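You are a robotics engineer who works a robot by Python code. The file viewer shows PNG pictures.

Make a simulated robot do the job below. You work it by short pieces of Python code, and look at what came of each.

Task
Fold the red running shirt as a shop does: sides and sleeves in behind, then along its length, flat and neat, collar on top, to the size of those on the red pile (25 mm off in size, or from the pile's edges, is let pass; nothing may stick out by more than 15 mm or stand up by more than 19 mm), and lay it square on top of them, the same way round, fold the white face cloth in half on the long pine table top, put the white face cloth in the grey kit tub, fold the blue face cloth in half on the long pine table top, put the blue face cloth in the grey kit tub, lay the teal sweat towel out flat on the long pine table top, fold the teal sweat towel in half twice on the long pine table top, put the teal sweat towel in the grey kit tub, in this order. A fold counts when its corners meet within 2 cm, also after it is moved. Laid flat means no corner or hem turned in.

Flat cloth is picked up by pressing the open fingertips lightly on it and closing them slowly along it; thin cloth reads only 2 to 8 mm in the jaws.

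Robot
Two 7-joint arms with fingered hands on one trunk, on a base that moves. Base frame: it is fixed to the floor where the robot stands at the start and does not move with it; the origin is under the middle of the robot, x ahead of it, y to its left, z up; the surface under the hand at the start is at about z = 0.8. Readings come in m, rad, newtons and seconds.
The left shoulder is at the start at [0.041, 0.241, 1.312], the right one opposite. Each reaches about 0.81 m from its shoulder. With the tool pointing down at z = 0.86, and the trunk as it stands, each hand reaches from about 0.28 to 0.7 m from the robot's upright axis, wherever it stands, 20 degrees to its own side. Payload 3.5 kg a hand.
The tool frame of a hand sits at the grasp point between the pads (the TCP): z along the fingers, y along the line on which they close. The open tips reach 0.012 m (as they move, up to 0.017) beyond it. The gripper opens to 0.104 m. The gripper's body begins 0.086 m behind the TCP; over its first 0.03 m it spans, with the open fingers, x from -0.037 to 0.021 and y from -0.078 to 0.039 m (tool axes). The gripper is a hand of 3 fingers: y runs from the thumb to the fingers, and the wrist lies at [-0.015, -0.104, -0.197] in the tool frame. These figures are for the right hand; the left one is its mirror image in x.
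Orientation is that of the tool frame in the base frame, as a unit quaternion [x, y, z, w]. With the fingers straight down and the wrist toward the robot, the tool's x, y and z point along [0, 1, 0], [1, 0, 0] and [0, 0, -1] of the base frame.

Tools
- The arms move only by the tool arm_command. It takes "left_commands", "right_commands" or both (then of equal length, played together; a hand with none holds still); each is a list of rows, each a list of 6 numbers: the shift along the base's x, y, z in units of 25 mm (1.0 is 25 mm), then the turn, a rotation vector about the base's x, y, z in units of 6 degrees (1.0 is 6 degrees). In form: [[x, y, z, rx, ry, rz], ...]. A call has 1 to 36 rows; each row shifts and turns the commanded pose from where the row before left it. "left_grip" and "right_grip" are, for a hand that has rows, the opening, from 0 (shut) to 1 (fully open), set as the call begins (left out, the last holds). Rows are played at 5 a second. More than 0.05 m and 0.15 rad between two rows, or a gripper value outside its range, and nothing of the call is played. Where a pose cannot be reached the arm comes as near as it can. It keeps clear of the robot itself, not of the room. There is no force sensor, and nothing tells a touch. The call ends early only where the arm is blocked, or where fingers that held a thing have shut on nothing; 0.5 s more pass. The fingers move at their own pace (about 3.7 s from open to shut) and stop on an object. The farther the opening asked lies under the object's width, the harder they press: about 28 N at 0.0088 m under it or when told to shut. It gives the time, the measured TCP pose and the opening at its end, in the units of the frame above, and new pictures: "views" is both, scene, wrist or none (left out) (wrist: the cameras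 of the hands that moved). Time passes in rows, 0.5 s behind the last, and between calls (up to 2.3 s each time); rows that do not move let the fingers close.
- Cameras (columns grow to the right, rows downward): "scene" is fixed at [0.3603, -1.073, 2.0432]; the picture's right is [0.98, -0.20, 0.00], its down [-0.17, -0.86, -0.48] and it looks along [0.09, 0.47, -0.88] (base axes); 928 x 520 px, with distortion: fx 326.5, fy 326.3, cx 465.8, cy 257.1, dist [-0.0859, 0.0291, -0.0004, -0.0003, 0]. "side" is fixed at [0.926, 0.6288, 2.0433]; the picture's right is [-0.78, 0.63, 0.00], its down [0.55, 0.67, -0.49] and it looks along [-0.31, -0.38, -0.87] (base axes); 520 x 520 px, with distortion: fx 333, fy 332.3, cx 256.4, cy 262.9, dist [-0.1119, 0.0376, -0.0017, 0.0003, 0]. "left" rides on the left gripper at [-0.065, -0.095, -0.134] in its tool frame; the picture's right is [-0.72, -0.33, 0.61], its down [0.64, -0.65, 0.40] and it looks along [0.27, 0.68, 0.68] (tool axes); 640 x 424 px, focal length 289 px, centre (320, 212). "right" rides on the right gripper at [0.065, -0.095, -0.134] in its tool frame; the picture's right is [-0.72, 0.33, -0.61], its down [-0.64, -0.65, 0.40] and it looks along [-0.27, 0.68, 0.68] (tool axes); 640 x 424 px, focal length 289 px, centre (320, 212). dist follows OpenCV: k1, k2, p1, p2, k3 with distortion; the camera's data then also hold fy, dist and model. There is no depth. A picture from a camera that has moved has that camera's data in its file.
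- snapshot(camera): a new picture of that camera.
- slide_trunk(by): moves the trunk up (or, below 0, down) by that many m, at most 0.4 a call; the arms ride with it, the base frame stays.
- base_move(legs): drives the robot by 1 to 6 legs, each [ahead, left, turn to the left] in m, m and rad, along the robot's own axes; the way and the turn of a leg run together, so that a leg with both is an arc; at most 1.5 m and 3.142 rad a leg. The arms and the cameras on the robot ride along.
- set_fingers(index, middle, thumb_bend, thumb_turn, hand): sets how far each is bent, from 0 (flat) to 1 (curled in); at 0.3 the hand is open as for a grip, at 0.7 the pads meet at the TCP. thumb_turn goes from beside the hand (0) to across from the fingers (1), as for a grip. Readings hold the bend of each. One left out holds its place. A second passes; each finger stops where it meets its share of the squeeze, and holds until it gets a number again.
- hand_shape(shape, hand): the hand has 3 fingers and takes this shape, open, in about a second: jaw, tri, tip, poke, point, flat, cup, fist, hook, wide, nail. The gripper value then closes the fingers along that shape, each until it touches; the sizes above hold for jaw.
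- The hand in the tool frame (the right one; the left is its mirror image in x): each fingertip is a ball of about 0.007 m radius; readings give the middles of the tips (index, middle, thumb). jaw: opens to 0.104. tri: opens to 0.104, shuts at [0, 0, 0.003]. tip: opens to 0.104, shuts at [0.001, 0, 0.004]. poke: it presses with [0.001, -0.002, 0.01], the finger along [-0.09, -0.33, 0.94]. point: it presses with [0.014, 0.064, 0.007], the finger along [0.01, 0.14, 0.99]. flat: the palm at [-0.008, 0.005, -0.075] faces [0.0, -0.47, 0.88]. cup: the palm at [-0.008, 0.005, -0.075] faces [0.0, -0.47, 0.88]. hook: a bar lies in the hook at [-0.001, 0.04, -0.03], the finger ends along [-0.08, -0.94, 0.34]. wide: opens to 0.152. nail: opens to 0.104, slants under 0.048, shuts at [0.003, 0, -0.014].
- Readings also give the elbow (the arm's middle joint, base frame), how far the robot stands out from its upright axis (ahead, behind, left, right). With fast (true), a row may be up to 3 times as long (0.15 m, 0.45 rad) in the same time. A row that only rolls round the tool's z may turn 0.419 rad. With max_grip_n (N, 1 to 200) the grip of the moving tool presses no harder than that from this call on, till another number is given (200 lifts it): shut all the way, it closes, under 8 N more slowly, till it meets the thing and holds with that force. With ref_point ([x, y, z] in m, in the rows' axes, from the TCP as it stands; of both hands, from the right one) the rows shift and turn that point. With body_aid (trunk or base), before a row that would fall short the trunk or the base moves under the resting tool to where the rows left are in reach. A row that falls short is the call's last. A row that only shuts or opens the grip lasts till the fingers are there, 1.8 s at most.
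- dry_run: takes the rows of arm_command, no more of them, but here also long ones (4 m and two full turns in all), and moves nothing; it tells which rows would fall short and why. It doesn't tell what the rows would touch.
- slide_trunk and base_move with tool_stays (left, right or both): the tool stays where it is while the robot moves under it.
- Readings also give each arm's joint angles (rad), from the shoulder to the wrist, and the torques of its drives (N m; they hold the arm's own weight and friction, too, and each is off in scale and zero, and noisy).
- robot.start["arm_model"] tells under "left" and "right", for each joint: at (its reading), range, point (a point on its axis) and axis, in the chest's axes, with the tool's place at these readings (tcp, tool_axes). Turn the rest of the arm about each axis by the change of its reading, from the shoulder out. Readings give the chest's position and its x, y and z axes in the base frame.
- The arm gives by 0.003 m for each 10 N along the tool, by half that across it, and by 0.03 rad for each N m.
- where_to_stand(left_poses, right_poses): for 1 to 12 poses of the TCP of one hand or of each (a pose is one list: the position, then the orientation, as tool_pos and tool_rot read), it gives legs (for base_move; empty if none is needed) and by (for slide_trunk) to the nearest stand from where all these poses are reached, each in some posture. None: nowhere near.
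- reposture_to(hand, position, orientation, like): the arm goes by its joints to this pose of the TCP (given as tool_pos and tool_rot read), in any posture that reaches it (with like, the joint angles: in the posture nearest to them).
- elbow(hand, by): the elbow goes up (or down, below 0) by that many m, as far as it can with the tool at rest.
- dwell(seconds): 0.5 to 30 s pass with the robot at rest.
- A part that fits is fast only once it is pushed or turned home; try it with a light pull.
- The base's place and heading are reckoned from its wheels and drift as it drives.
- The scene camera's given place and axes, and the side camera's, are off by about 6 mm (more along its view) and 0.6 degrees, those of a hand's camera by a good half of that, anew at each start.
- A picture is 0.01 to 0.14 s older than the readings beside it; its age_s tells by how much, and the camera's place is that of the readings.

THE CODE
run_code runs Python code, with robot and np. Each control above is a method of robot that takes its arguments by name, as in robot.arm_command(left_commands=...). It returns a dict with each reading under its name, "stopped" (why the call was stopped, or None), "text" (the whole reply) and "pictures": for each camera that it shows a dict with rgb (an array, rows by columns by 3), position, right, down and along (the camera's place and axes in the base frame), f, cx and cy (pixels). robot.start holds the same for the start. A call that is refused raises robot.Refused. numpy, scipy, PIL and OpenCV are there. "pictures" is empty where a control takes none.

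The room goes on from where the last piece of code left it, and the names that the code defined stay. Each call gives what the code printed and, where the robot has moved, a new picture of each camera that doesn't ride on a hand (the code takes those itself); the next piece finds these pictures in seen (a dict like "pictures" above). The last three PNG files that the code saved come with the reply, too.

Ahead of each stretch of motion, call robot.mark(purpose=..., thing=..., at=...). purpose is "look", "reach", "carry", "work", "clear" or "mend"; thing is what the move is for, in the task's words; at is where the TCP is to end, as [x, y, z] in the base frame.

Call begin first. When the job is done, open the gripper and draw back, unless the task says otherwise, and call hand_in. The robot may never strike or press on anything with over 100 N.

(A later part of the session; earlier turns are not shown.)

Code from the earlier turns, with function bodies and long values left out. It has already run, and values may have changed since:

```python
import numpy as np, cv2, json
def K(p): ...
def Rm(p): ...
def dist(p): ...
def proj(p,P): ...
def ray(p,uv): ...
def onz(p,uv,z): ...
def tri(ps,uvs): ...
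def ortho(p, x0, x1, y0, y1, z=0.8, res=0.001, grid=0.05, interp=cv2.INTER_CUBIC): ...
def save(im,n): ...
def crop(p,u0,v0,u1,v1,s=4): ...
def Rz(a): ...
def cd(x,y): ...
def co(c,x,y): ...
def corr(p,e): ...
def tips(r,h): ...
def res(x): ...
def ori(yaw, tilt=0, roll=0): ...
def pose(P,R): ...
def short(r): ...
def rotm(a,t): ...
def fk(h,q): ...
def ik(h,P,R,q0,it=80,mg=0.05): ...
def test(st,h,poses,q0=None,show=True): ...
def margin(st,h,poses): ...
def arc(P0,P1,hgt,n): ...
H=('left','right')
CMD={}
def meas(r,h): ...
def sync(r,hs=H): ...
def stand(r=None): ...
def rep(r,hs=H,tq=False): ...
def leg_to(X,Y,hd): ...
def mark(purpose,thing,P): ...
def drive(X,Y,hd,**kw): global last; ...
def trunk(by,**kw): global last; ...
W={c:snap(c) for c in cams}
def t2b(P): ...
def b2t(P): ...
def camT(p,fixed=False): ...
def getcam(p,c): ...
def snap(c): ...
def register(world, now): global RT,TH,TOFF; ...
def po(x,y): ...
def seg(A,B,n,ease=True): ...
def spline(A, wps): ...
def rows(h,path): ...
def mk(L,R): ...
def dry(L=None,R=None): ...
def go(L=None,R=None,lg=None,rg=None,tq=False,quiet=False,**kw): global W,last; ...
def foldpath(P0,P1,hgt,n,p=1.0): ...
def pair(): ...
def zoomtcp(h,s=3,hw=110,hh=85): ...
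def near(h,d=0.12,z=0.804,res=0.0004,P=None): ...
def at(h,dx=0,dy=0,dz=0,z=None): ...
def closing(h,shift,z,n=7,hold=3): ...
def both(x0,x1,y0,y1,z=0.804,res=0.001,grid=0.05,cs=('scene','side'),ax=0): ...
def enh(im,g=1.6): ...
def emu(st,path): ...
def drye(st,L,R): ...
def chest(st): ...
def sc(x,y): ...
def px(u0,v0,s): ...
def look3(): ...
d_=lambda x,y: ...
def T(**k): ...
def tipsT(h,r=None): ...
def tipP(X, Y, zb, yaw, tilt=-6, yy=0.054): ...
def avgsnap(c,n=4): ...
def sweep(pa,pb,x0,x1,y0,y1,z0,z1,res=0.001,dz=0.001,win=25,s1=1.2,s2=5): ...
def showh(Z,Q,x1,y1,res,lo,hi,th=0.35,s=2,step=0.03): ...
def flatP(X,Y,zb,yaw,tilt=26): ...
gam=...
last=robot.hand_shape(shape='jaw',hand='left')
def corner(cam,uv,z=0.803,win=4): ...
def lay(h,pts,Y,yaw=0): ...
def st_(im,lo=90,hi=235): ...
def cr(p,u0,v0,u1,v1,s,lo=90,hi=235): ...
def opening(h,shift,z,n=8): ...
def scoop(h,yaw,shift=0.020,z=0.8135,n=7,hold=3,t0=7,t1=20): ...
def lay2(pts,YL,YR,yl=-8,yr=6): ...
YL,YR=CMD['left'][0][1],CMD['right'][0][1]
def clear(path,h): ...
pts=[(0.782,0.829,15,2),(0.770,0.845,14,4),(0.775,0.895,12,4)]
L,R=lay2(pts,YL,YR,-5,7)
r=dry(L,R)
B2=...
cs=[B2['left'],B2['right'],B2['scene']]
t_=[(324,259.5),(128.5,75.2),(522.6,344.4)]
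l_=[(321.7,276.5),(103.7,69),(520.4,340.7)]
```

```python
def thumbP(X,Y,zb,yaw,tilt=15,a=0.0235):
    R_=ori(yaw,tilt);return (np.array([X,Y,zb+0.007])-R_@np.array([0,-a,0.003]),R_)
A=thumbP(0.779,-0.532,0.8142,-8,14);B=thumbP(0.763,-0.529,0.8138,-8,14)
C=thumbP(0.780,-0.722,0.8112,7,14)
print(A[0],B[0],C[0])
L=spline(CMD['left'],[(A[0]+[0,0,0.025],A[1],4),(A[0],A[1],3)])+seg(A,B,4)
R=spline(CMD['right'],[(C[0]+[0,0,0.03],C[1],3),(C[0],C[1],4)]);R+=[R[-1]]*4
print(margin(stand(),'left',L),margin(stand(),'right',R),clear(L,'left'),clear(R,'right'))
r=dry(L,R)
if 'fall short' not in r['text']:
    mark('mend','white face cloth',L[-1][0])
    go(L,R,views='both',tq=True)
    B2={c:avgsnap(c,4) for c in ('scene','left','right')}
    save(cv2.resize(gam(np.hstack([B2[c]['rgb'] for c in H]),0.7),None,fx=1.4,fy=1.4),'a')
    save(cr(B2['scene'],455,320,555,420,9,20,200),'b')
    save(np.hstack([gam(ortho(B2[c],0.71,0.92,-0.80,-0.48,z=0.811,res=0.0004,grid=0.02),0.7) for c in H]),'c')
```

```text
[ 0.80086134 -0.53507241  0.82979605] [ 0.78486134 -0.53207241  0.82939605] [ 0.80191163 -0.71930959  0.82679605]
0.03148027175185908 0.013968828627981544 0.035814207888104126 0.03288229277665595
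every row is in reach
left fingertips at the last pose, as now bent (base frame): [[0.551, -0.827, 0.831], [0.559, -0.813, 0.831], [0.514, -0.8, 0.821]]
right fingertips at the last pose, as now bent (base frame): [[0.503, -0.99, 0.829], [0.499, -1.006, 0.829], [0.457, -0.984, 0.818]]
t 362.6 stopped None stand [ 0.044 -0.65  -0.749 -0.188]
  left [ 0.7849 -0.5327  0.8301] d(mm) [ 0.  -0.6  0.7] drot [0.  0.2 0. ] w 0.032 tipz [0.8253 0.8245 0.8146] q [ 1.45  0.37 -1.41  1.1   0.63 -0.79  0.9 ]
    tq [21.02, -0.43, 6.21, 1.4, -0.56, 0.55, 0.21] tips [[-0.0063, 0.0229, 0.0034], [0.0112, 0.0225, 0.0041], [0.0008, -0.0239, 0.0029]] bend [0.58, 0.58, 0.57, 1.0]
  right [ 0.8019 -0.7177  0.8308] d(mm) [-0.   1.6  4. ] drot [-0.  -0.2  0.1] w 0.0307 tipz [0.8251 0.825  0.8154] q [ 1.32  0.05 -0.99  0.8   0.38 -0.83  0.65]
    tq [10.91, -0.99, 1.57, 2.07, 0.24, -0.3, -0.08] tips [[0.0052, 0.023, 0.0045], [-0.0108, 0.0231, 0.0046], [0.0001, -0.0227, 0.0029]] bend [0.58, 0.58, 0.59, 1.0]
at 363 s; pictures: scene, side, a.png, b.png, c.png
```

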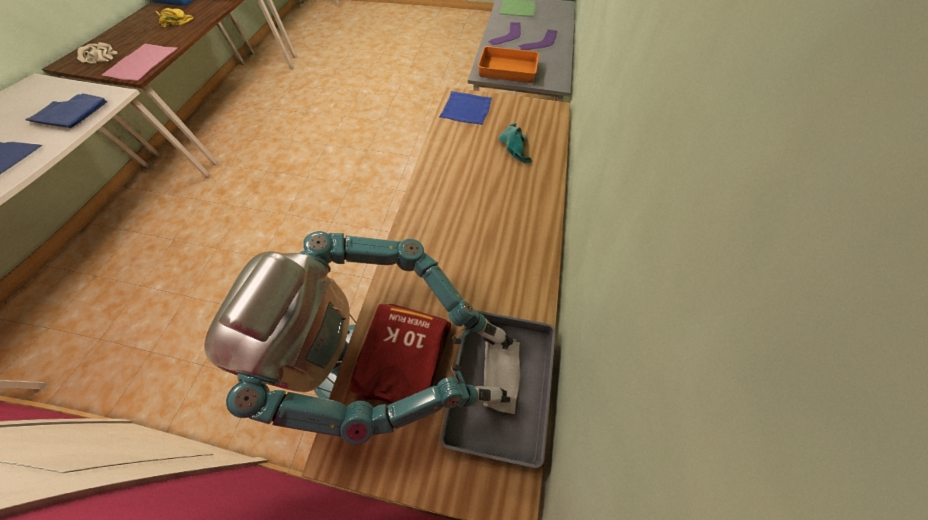

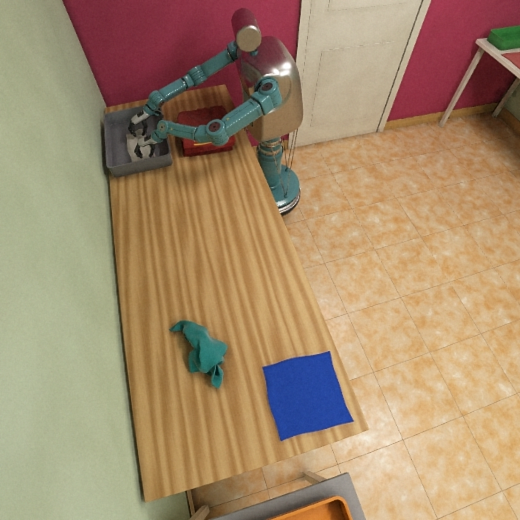

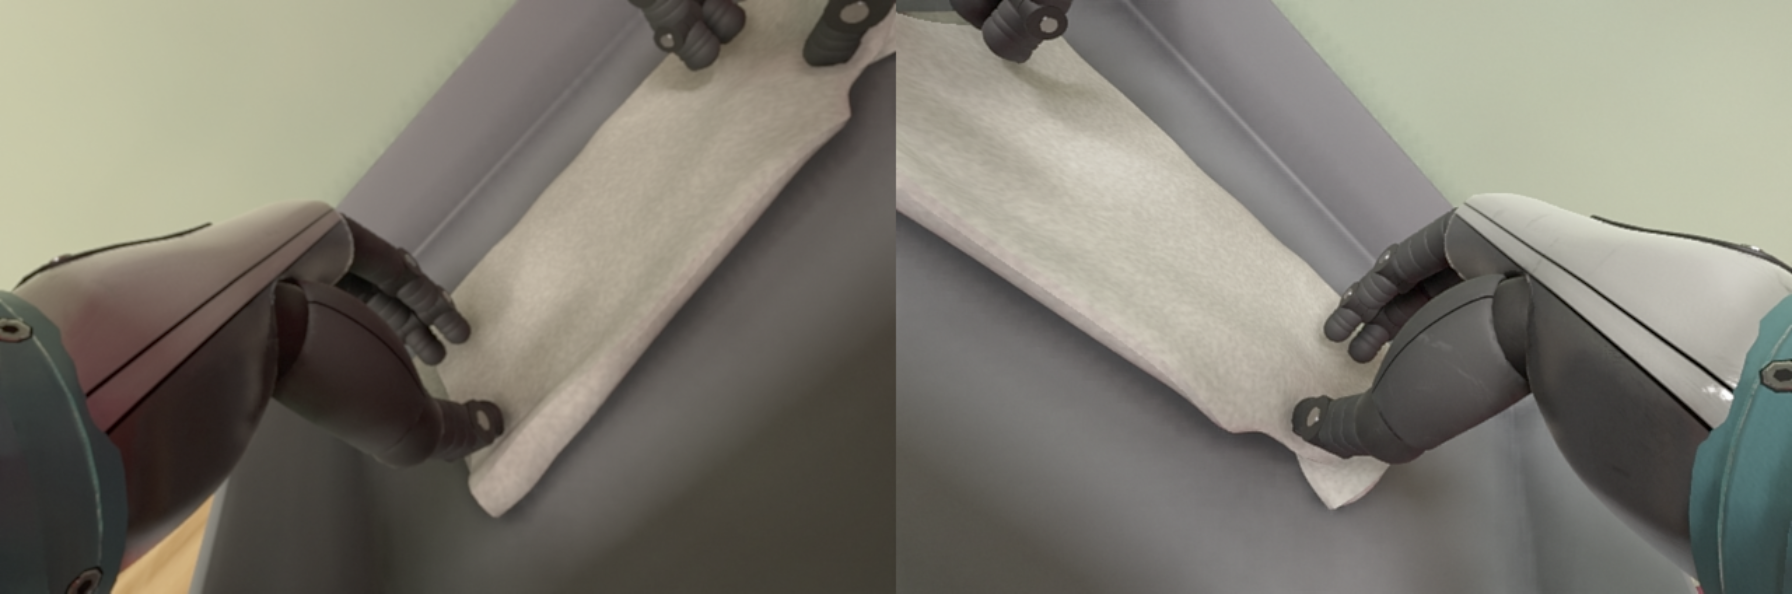

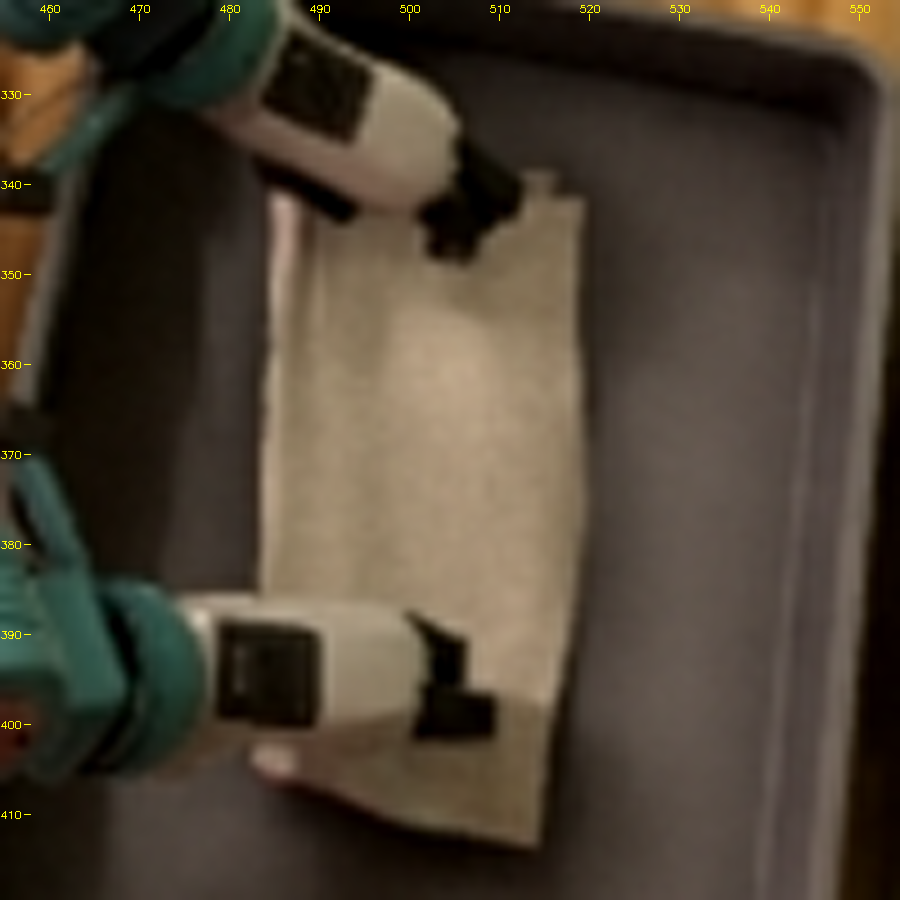

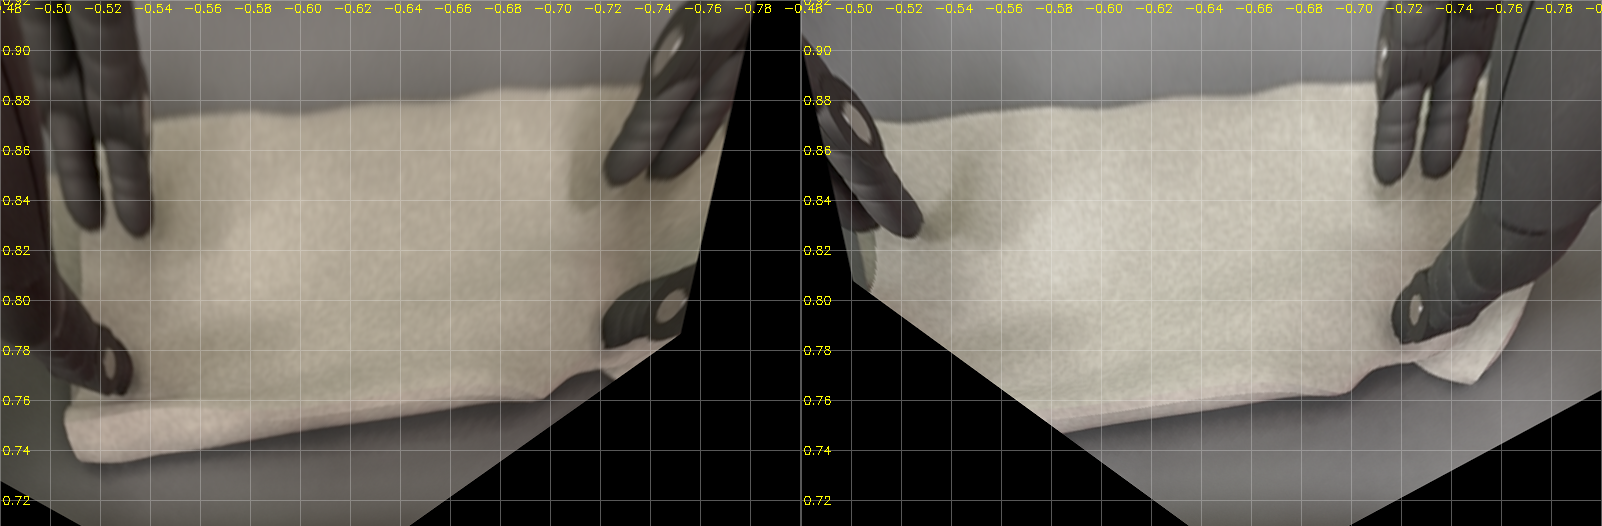

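```python
L=spline(CMD['left'],[(np.array([0.783,-0.538,0.86]),ori(-8,14),2),(np.array([0.765,-0.548,0.915]),ori(-6,12),4)])
R=spline(CMD['right'],[(np.array([0.80,-0.72,0.86]),ori(7,14),2),(np.array([0.765,-0.715,0.915]),ori(12,10),4)])
r=dry(L,R)
if 'fall short' not in r['text']:
    mark('mend','white face cloth',R[-1][0])
    go(L,R,rg=0.55,views='both')
    B2={c:avgsnap(c,4) for c in ('scene','left','right')}
    save(cv2.resize(gam(np.hstack([B2[c]['rgb'] for c in H]),0.7),None,fx=1.4,fy=1.4),'a')
    save(np.hstack([gam(ortho(B2[c],0.71,0.92,-0.80,-0.48,z=0.8125,res=0.0004,grid=0.02),0.7) for c in H]),'b')
    save(np.hstack([gam(ortho(B2[c],0.72,0.90,-0.56,-0.47,z=0.8125,res=0.0002,grid=0.01),0.7) for c in ('left','right','scene')]),'c')
```

```text
every row is in reach
left fingertips at the last pose, as now bent (base frame): [[0.527, -0.834, 0.916], [0.535, -0.819, 0.916], [0.49, -0.808, 0.907]]
right fingertips at the last pose, as now bent (base frame): [[0.471, -0.97, 0.915], [0.468, -0.987, 0.915], [0.425, -0.968, 0.908]]
t 364.3 stopped None stand [ 0.044 -0.65  -0.749 -0.187]
  left [ 0.7652 -0.5492  0.9149] d(mm) [ 0.2 -1.2 -0.1] drot [ 0.1  0.1 -0.2] w 0.032 tipz [0.9093 0.9085 0.9002] q [ 1.59  0.4  -1.38  1.28  0.73 -1.05  0.92]
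  right [ 0.7647 -0.7145  0.9146] d(mm) [-0.3  0.5 -0.4] drot [-0.3 -0.  -0.1] w 0.0567 tipz [0.9099 0.9094 0.8983] q [ 1.41  0.17 -0.98  1.13  0.57 -1.15  0.57]
at 364 s; pictures: scene, side, a.png, b.png, c.png
```

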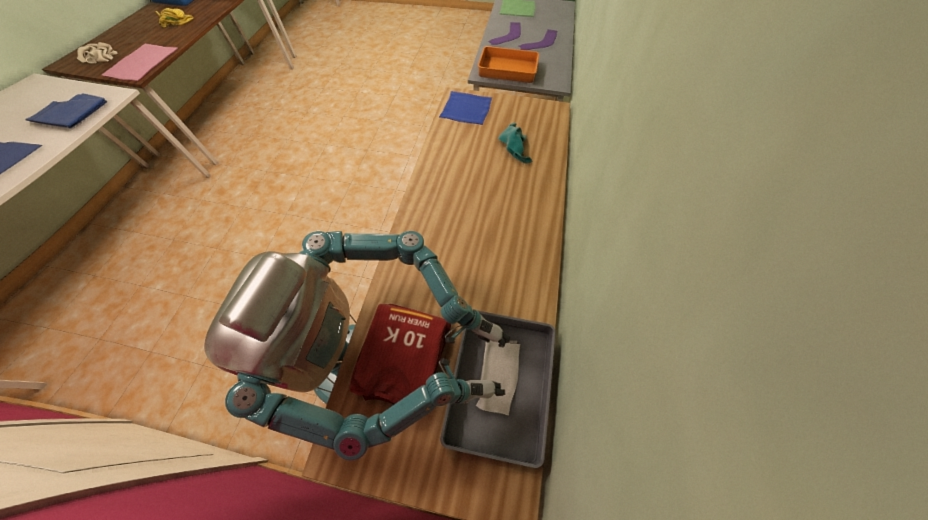

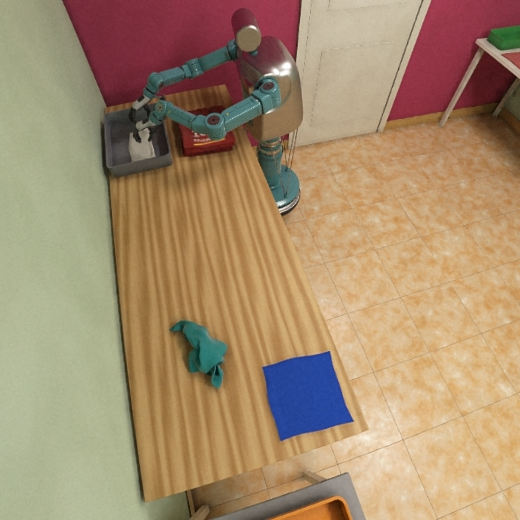

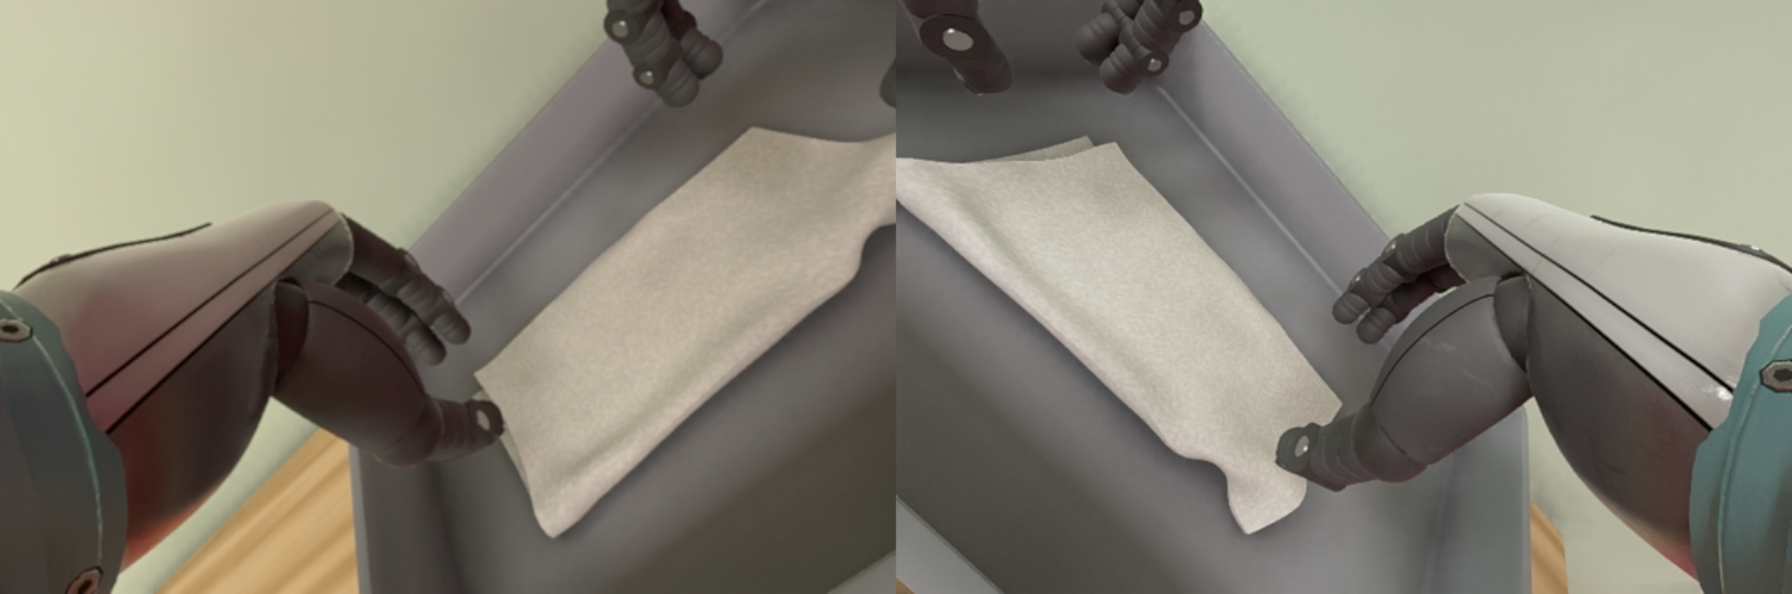

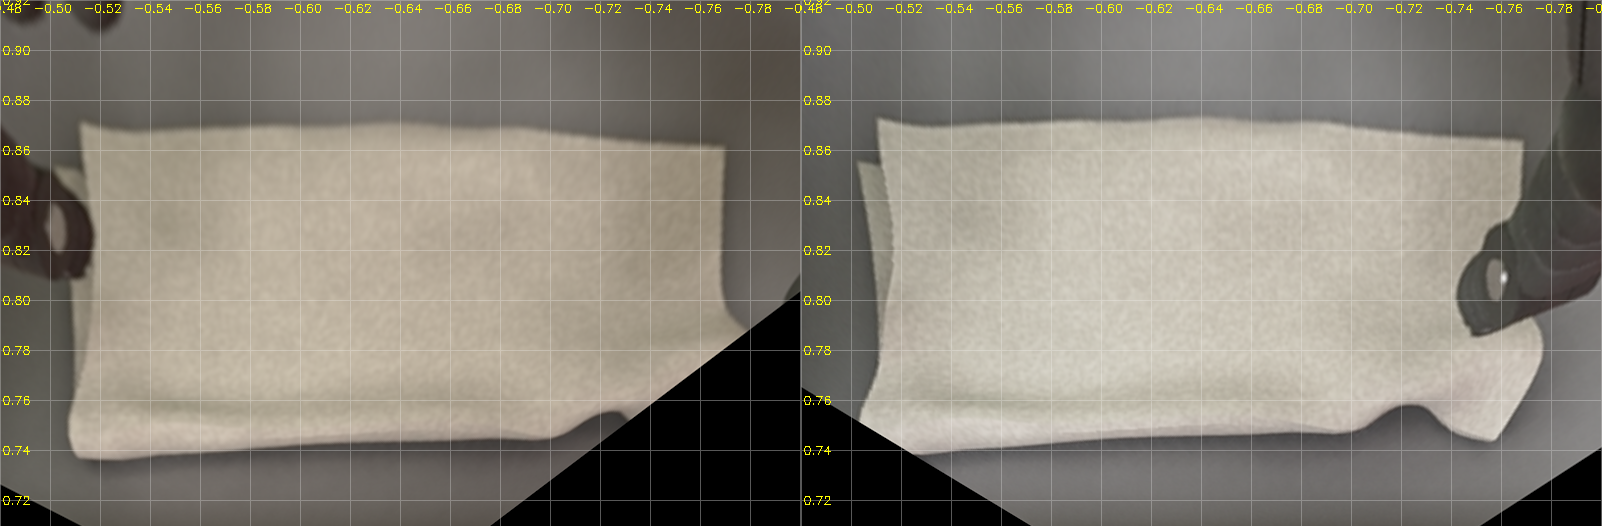

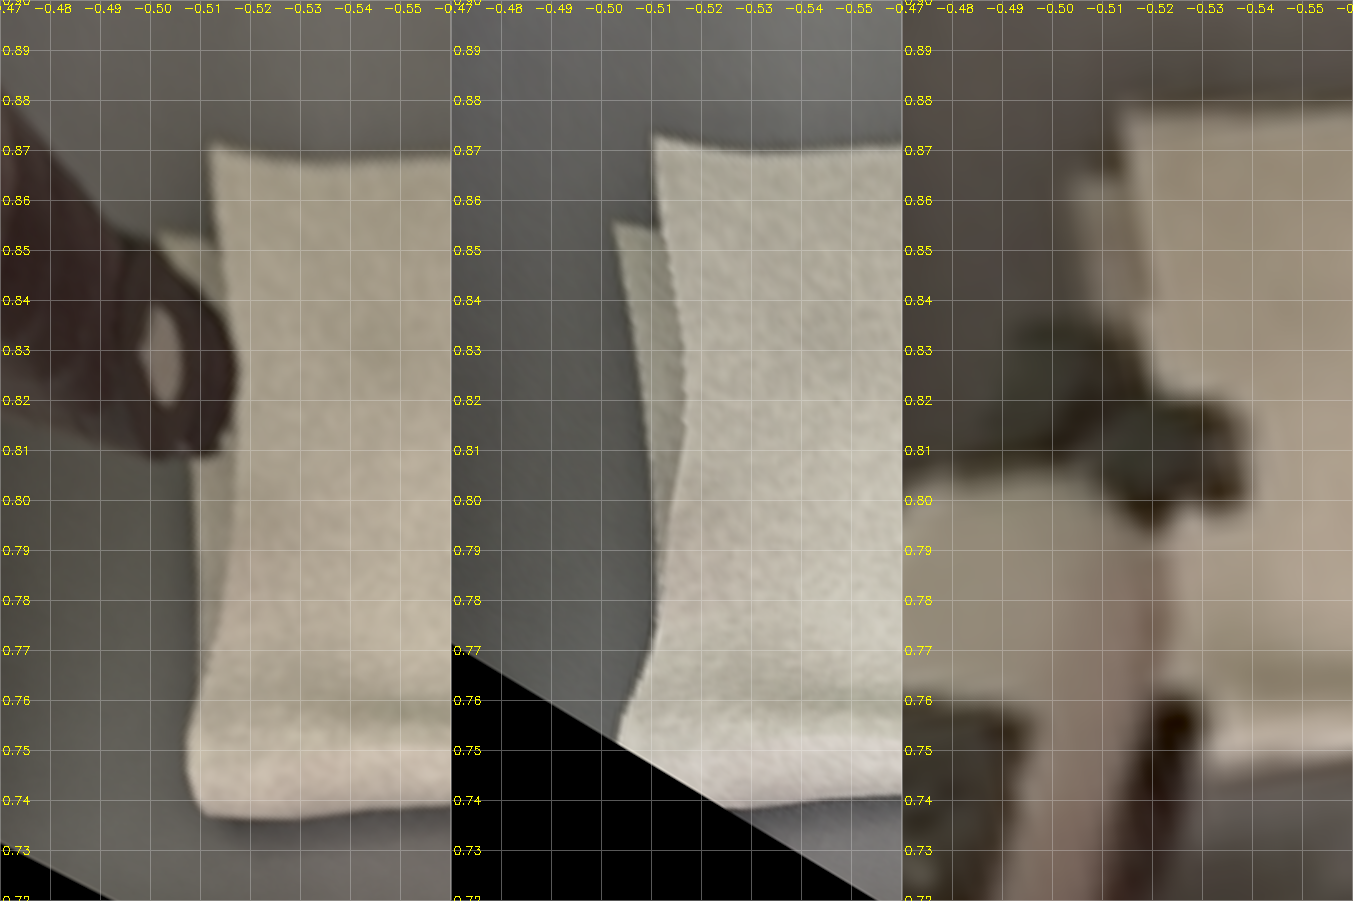

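```python
def twoP(h,pin,th,zb,tilt=-1.6):
    d=np.array(pin)-np.array(th);ox=-0.011 if h=='right' else -0.006
    a=np.sqrt(d@d-ox*ox)/2;yaw=np.degrees(np.arctan2(d[1],d[0])-np.arctan2(ox,2*a));R_=ori(yaw,tilt)
    return (np.array([pin[0],pin[1],zb+0.007])-R_@np.array([ox,a,0.004]),R_),a,yaw
for h,sts in (('right',[(0.05,-0.40,20),(0.05,-0.42,14),(0.05,-0.35,20)]),('left',[(0.05,-0.65,-20),(0.05,-0.70,-15),(0.06,-0.75,-12)])):
    A,a0,y0=twoP(h,(0.843,-0.508),(0.774,-0.531),0.8095);B,a1,y1=twoP(h,(0.843,-0.508),(0.760,-0.527),0.8095)
    print(h,A[0],a0,y0,B[0],a1,y1,clear([A,B],h))
    for s in sts:
        st=s+(-0.187,)
        print(' ',s,round(margin(st,h,[A,B]),3),np.round(test(st,h,[(A[0]+[0,0,0.05],A[1]),A,B],q0=np.array(last[h+'_joint angles']),show=False),4))
        Pth=seg(CMD[h],emu(st,[(A[0]+[0,0,0.08],A[1])])[0],8)+emu(st,[(A[0]+[0,0,0.04],A[1]),A,B])
        t=robot.dry_run(**mk(*((Pth,None) if h=='left' else (None,Pth))))['text'];print('    ',t.split('\n')[0][:200])
```

```text
right [ 0.80610349 -0.51454798  0.82150216] 0.03594787893603736 27.13370529941295 [ 0.79971055 -0.51229767  0.8216772 ] 0.04221670285562337 20.31644242092081 0.060714460121033785
  (0.05, -0.4, 20) 0.054 [0.     0.0001 0.    ]
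     every row is in reach
  (0.05, -0.42, 14) 0.031 [0.0001 0.0002 0.    ]
     every row is in reach
  (0.05, -0.35, 20) 0.054 [0.0001 0.0001 0.    ]
     every row is in reach
left [ 0.80743544 -0.51669241  0.82151038] 0.036242240548840225 23.16689573997622 [ 0.80074885 -0.51459273  0.82168421] 0.042467634735172136 16.93452168030816 0.08015409048144242
  (0.05, -0.65, -20) 0.061 [0.0001 0.0001 0.    ]
     every row is in reach
  (0.05, -0.7, -15) 0.049 [0.0001 0.0001 0.    ]
     every row is in reach
  (0.06, -0.75, -12) 0.05 [0.0001 0.0001 0.0001]
     every row is in reach
at 364 s; pictures: scene, side
```

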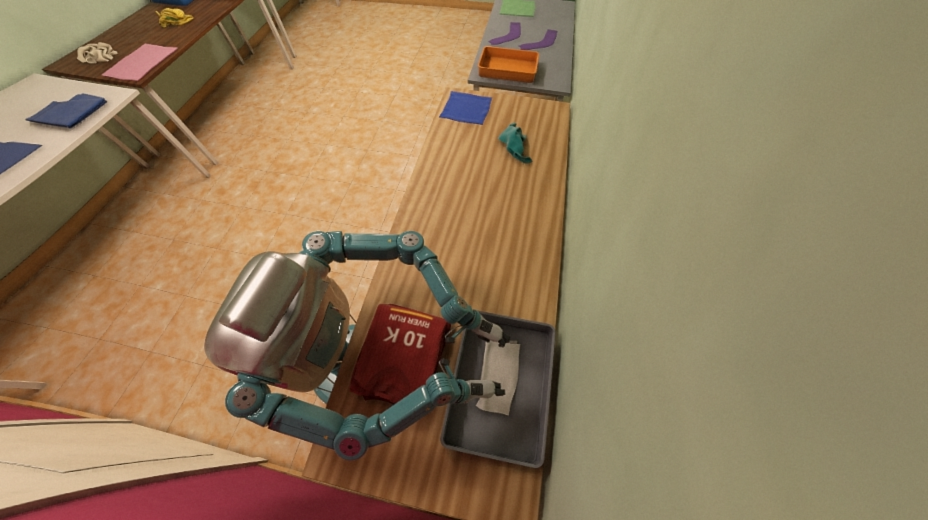

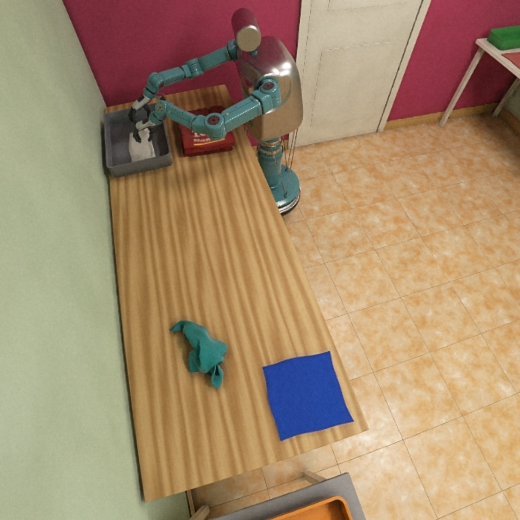

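```python
mark('mend','white face cloth',[0.807,-0.517,0.845])
drive(0.048,-0.655,-18,tool_stays='left')
A,a0,y0=twoP('left',(0.843,-0.508),(0.774,-0.531),0.8095)
L=seg(CMD['left'],(A[0]+[0,-0.003,0.028],A[1]),8)
r=dry(L,None)
if 'fall short' not in r['text']:
    go(L,None,lg=0.55,views='both',tq=True)
    B2={c:avgsnap(c,4) for c in ('scene','left')}
    save(cv2.resize(gam(B2['left']['rgb'],0.7),None,fx=2,fy=2),'a')
    save(gam(ortho(B2['left'],0.72,0.90,-0.62,-0.47,z=0.8125,res=0.0002,grid=0.01),0.7),'b')
    print(tips(last,'left'))
```

```text
t 367.4 stopped None stand [  0.045  -0.656 -17.938  -0.186]
  left [ 0.7657 -0.5453  0.9148] d(mm) [0. 0. 0.] drot [0. 0. 0.] w 0.032 tipz [0.9092 0.9085 0.9   ] q [ 1.5   0.97 -1.33  1.72  0.69 -1.14  1.09]
  right [ 0.7199 -0.9273  0.9144] d(mm) [0. 0. 0.] drot [0. 0. 0.] w 0.0567 tipz [0.9095 0.909  0.8982] q [ 1.4   0.17 -0.98  1.13  0.57 -1.15  0.57]
every row is in reach
left fingertips at the last pose, as now bent (base frame): [[0.582, -0.812, 0.845], [0.581, -0.795, 0.845], [0.536, -0.807, 0.848]]
t 369.3 stopped None stand [  0.045  -0.656 -17.938  -0.186]
  left [ 0.8067 -0.5196  0.8496] d(mm) [-0.8  0.1  0.1] drot [ 0.1  0.2 -0. ] w 0.0551 tipz [0.8376 0.8374 0.8407] q [ 1.48  0.68 -1.3   1.18  0.75 -1.35  1.25]
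    tq [20.12, 1.21, 6.04, 1.69, -0.76, 0.33, 0.2] tips [[-0.0053, 0.0347, 0.0039], [0.0114, 0.035, 0.0042], [0.0002, -0.0366, 0.003]] bend [0.48, 0.48, 0.5, 1.0]
[[ 0.84052351 -0.51085866  0.84460679]
 [ 0.83423311 -0.49538496  0.84435072]
 [ 0.77285145 -0.53378091  0.8477394 ]]
at 369 s; pictures: scene, side, a.png, b.png
```

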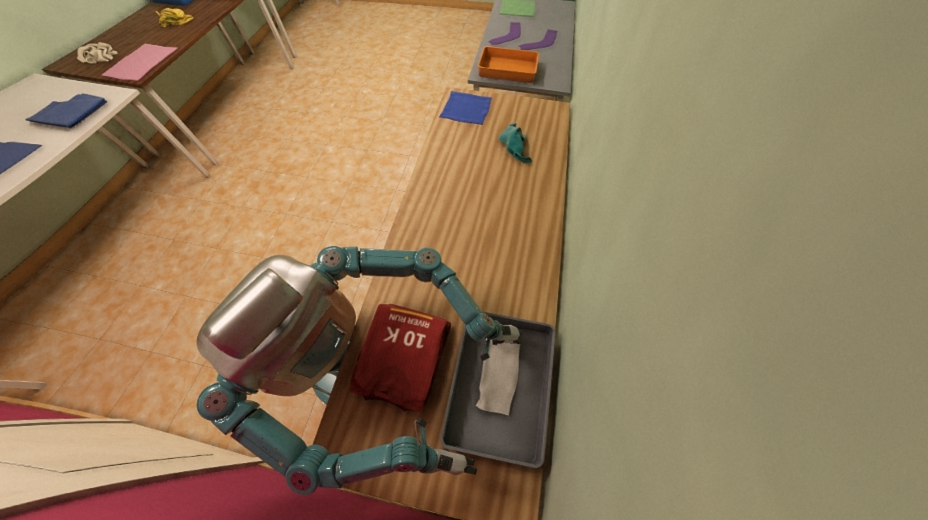

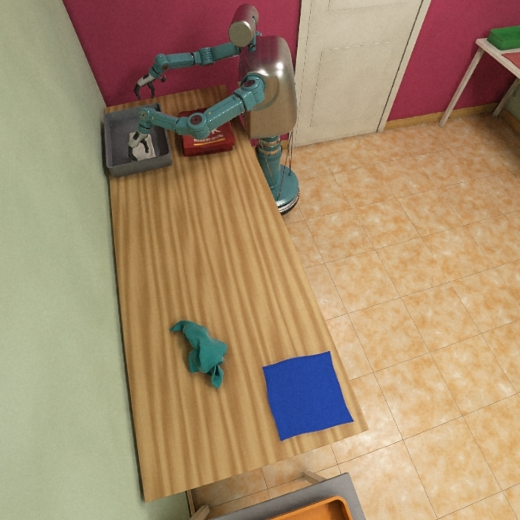

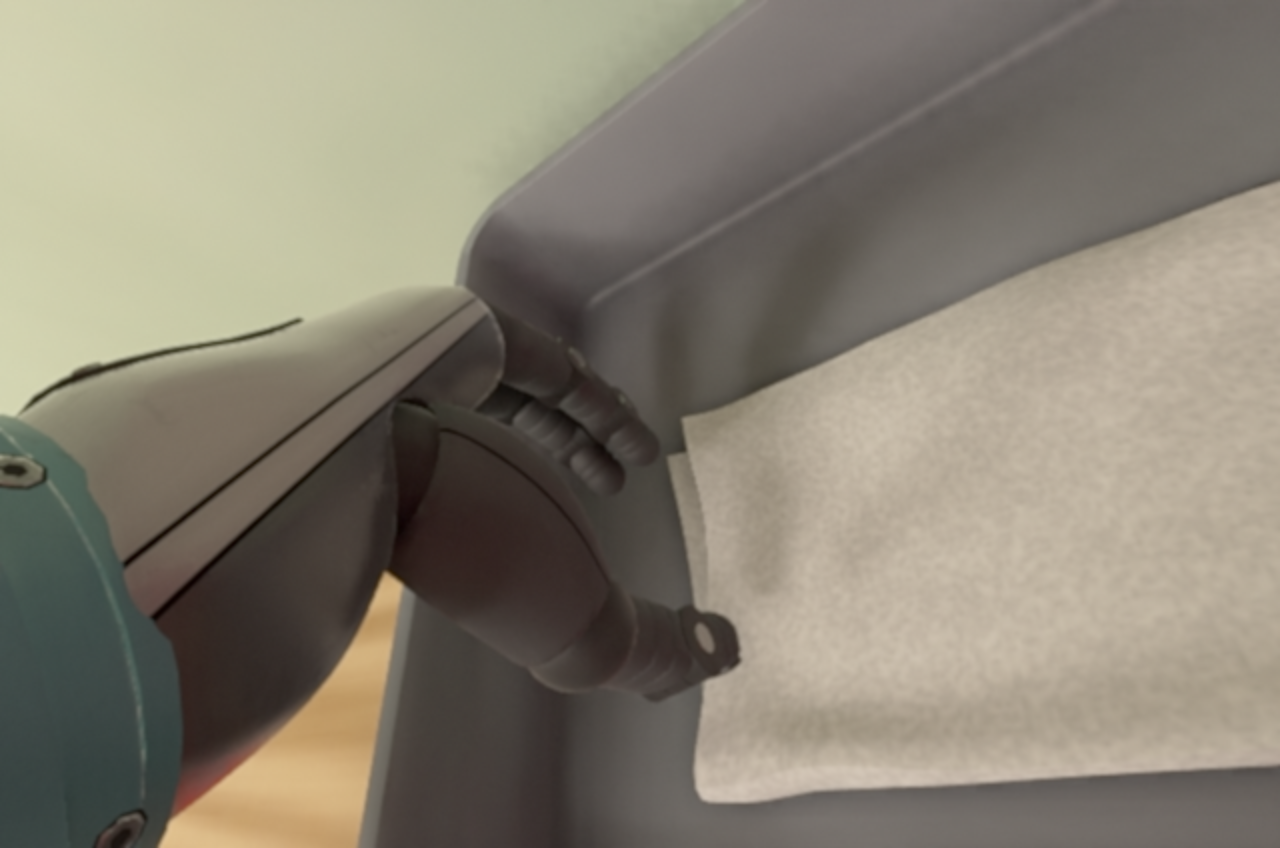

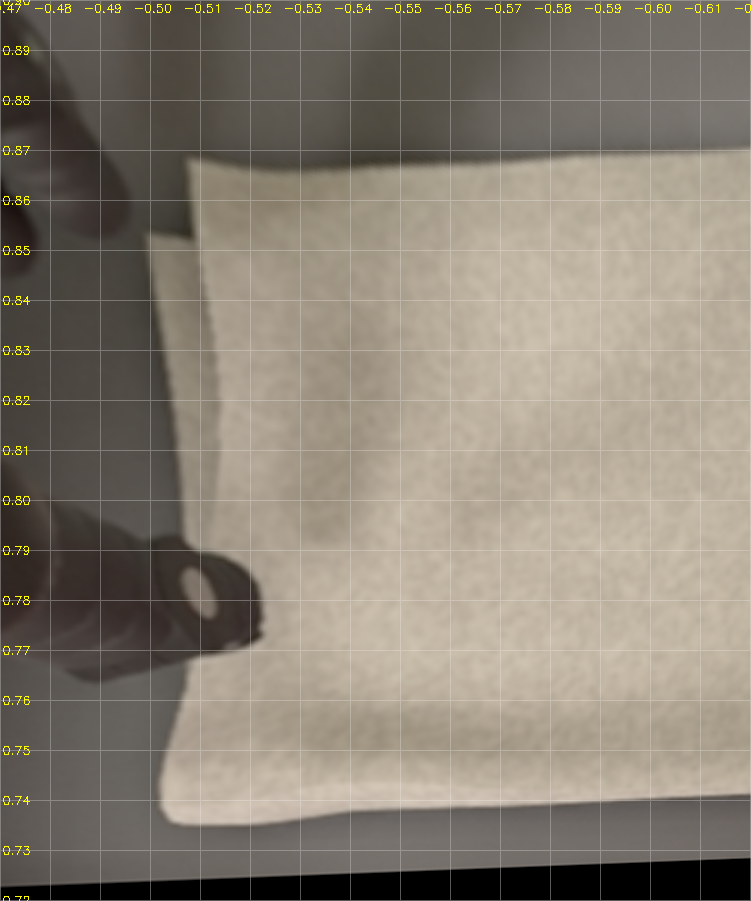

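```python
off=np.array([0.002,0.0003,0])
A,a0,y0=twoP('left',(0.842,-0.5035),(0.773,-0.5265),0.8100);A=(A[0]+off,A[1])
L=spline(CMD['left'],[(A[0]+[0,0,0.011],A[1],2),(A[0],A[1],3)])
mark('mend','white face cloth',A[0])
go(L,None,views='wrist',tq=True)
print(tips(last,'left'))
save(cv2.resize(gam(avgsnap('left')['rgb'],0.7),None,fx=2,fy=2),'a')
```

```text
t 370.6 stopped None stand [  0.045  -0.656 -17.938  -0.186]
  left [ 0.8079 -0.5117  0.8223] d(mm) [-0.5  0.2  0.3] drot [ 0.2  0.2 -0.2] w 0.0551 tipz [0.8103 0.8101 0.8134] q [ 1.44  0.68 -1.3   1.14  0.73 -1.28  1.25]
    tq [19.76, 1.37, 6.05, 1.67, -0.64, 0.29, 0.18] tips [[-0.0053, 0.0347, 0.0039], [0.0114, 0.035, 0.0042], [0.0002, -0.0366, 0.003]] bend [0.48, 0.48, 0.5, 1.0]
[[ 0.84183007 -0.50310941  0.81734881]
 [ 0.83558402 -0.48761739  0.8171158 ]
 [ 0.77409051 -0.52584414  0.8203875 ]]
at 371 s; pictures: scene, side, a.png
```

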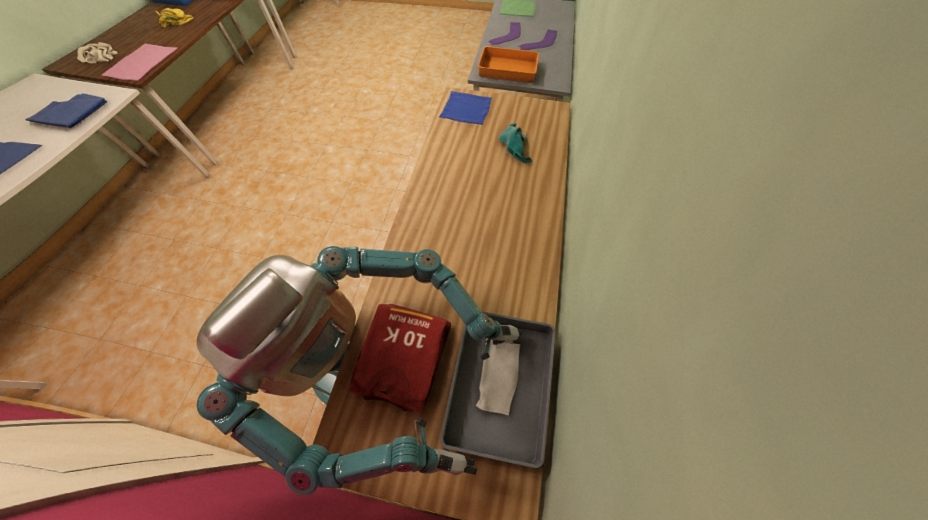

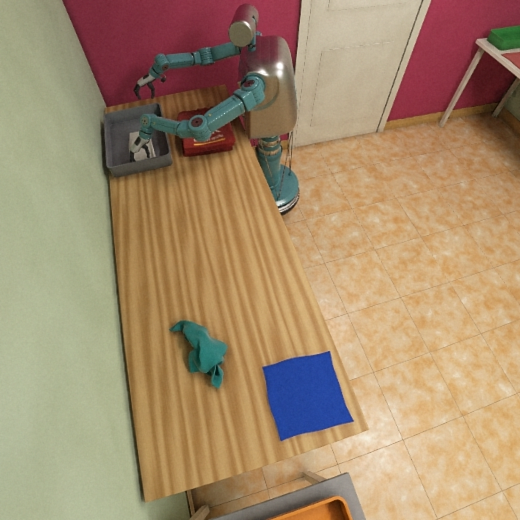

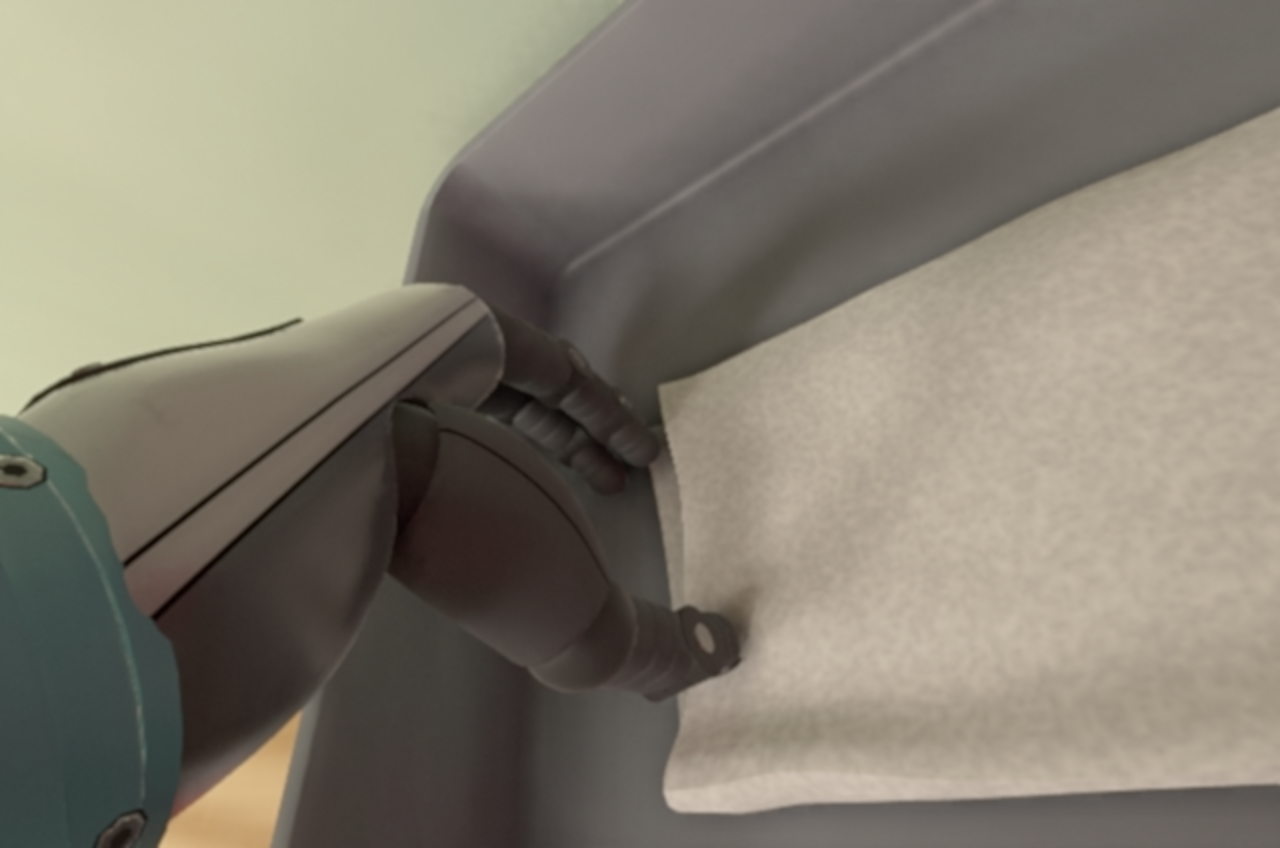

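```python
import inspect
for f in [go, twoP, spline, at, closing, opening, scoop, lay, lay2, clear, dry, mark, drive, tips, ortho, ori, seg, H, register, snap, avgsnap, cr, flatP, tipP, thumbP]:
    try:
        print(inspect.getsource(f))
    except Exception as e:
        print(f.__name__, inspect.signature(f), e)
```

```text
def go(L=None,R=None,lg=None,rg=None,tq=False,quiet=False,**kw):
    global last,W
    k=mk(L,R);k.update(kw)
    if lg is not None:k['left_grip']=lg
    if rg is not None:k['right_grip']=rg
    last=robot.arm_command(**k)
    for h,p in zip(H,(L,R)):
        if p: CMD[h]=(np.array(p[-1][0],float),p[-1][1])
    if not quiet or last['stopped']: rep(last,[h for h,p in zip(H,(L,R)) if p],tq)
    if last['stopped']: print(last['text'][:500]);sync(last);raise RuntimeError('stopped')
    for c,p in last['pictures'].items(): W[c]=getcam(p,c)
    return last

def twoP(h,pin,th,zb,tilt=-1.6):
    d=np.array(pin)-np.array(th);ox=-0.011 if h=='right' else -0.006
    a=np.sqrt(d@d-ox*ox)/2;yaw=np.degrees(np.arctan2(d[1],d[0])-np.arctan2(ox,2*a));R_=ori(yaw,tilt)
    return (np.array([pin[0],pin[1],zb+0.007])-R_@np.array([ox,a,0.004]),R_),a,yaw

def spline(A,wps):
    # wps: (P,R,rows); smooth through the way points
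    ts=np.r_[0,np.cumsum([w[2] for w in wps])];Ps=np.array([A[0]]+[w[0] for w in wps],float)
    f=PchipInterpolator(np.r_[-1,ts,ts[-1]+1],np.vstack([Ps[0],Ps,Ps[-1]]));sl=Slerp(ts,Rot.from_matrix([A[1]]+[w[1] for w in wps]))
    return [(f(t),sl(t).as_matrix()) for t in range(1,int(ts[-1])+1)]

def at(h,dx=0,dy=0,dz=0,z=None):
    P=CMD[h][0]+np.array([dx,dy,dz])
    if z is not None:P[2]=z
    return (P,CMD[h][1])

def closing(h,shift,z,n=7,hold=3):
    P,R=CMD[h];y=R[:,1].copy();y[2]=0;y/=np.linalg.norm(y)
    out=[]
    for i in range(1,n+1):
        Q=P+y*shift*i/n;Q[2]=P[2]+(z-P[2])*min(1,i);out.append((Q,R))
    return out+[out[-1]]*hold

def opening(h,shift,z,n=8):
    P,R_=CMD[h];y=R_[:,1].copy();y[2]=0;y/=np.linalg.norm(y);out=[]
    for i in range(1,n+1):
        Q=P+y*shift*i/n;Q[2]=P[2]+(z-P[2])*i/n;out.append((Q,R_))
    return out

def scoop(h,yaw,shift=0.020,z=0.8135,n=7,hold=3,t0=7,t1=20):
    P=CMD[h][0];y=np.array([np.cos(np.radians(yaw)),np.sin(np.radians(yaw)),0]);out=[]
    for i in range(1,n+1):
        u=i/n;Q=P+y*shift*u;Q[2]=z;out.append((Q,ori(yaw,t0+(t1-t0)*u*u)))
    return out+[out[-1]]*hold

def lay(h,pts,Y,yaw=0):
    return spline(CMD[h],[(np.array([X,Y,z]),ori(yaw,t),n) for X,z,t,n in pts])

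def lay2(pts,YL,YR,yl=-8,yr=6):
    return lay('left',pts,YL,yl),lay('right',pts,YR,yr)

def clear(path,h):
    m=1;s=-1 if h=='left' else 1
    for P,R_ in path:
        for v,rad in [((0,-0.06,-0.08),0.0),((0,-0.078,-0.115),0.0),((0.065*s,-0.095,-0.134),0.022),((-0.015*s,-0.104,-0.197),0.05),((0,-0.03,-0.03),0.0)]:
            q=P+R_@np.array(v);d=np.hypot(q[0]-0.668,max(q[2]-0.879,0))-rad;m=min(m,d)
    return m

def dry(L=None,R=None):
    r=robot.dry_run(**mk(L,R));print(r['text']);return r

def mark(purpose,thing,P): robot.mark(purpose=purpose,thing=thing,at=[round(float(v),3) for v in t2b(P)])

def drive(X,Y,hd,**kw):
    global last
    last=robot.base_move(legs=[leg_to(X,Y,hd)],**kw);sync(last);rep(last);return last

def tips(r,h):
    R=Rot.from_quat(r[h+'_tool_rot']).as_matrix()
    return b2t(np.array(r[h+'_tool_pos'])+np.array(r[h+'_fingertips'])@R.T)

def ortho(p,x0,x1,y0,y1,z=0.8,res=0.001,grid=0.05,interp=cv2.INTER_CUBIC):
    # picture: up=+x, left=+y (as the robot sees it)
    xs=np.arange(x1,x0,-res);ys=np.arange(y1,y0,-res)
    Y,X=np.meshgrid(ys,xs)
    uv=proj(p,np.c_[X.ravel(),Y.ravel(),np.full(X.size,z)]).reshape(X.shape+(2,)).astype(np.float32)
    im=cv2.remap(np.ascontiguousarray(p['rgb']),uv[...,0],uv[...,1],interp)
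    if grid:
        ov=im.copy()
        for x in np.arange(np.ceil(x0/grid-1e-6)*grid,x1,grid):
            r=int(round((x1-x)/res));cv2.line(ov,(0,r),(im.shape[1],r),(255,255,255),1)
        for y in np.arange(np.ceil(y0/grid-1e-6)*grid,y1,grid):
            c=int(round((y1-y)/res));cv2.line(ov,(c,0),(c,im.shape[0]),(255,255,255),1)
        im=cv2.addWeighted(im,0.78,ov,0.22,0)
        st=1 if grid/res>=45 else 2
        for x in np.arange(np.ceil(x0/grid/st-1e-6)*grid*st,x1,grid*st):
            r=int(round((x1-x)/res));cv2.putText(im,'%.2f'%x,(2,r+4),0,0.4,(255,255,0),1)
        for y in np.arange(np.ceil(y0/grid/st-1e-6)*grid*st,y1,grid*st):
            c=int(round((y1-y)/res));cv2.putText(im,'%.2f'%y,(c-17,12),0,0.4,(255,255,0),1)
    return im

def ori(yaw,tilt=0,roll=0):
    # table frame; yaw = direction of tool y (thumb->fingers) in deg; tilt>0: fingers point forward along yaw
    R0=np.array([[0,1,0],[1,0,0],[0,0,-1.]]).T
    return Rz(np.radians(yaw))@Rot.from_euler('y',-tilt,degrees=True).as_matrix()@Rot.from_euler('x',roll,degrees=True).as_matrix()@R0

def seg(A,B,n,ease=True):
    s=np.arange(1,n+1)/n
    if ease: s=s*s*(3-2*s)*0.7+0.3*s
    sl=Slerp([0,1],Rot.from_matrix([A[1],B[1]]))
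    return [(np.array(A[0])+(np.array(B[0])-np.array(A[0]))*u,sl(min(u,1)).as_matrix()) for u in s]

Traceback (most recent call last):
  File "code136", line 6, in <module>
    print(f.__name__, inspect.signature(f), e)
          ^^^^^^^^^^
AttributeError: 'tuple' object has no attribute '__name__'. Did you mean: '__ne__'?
at 371 s; pictures: none, as the robot has not moved
```

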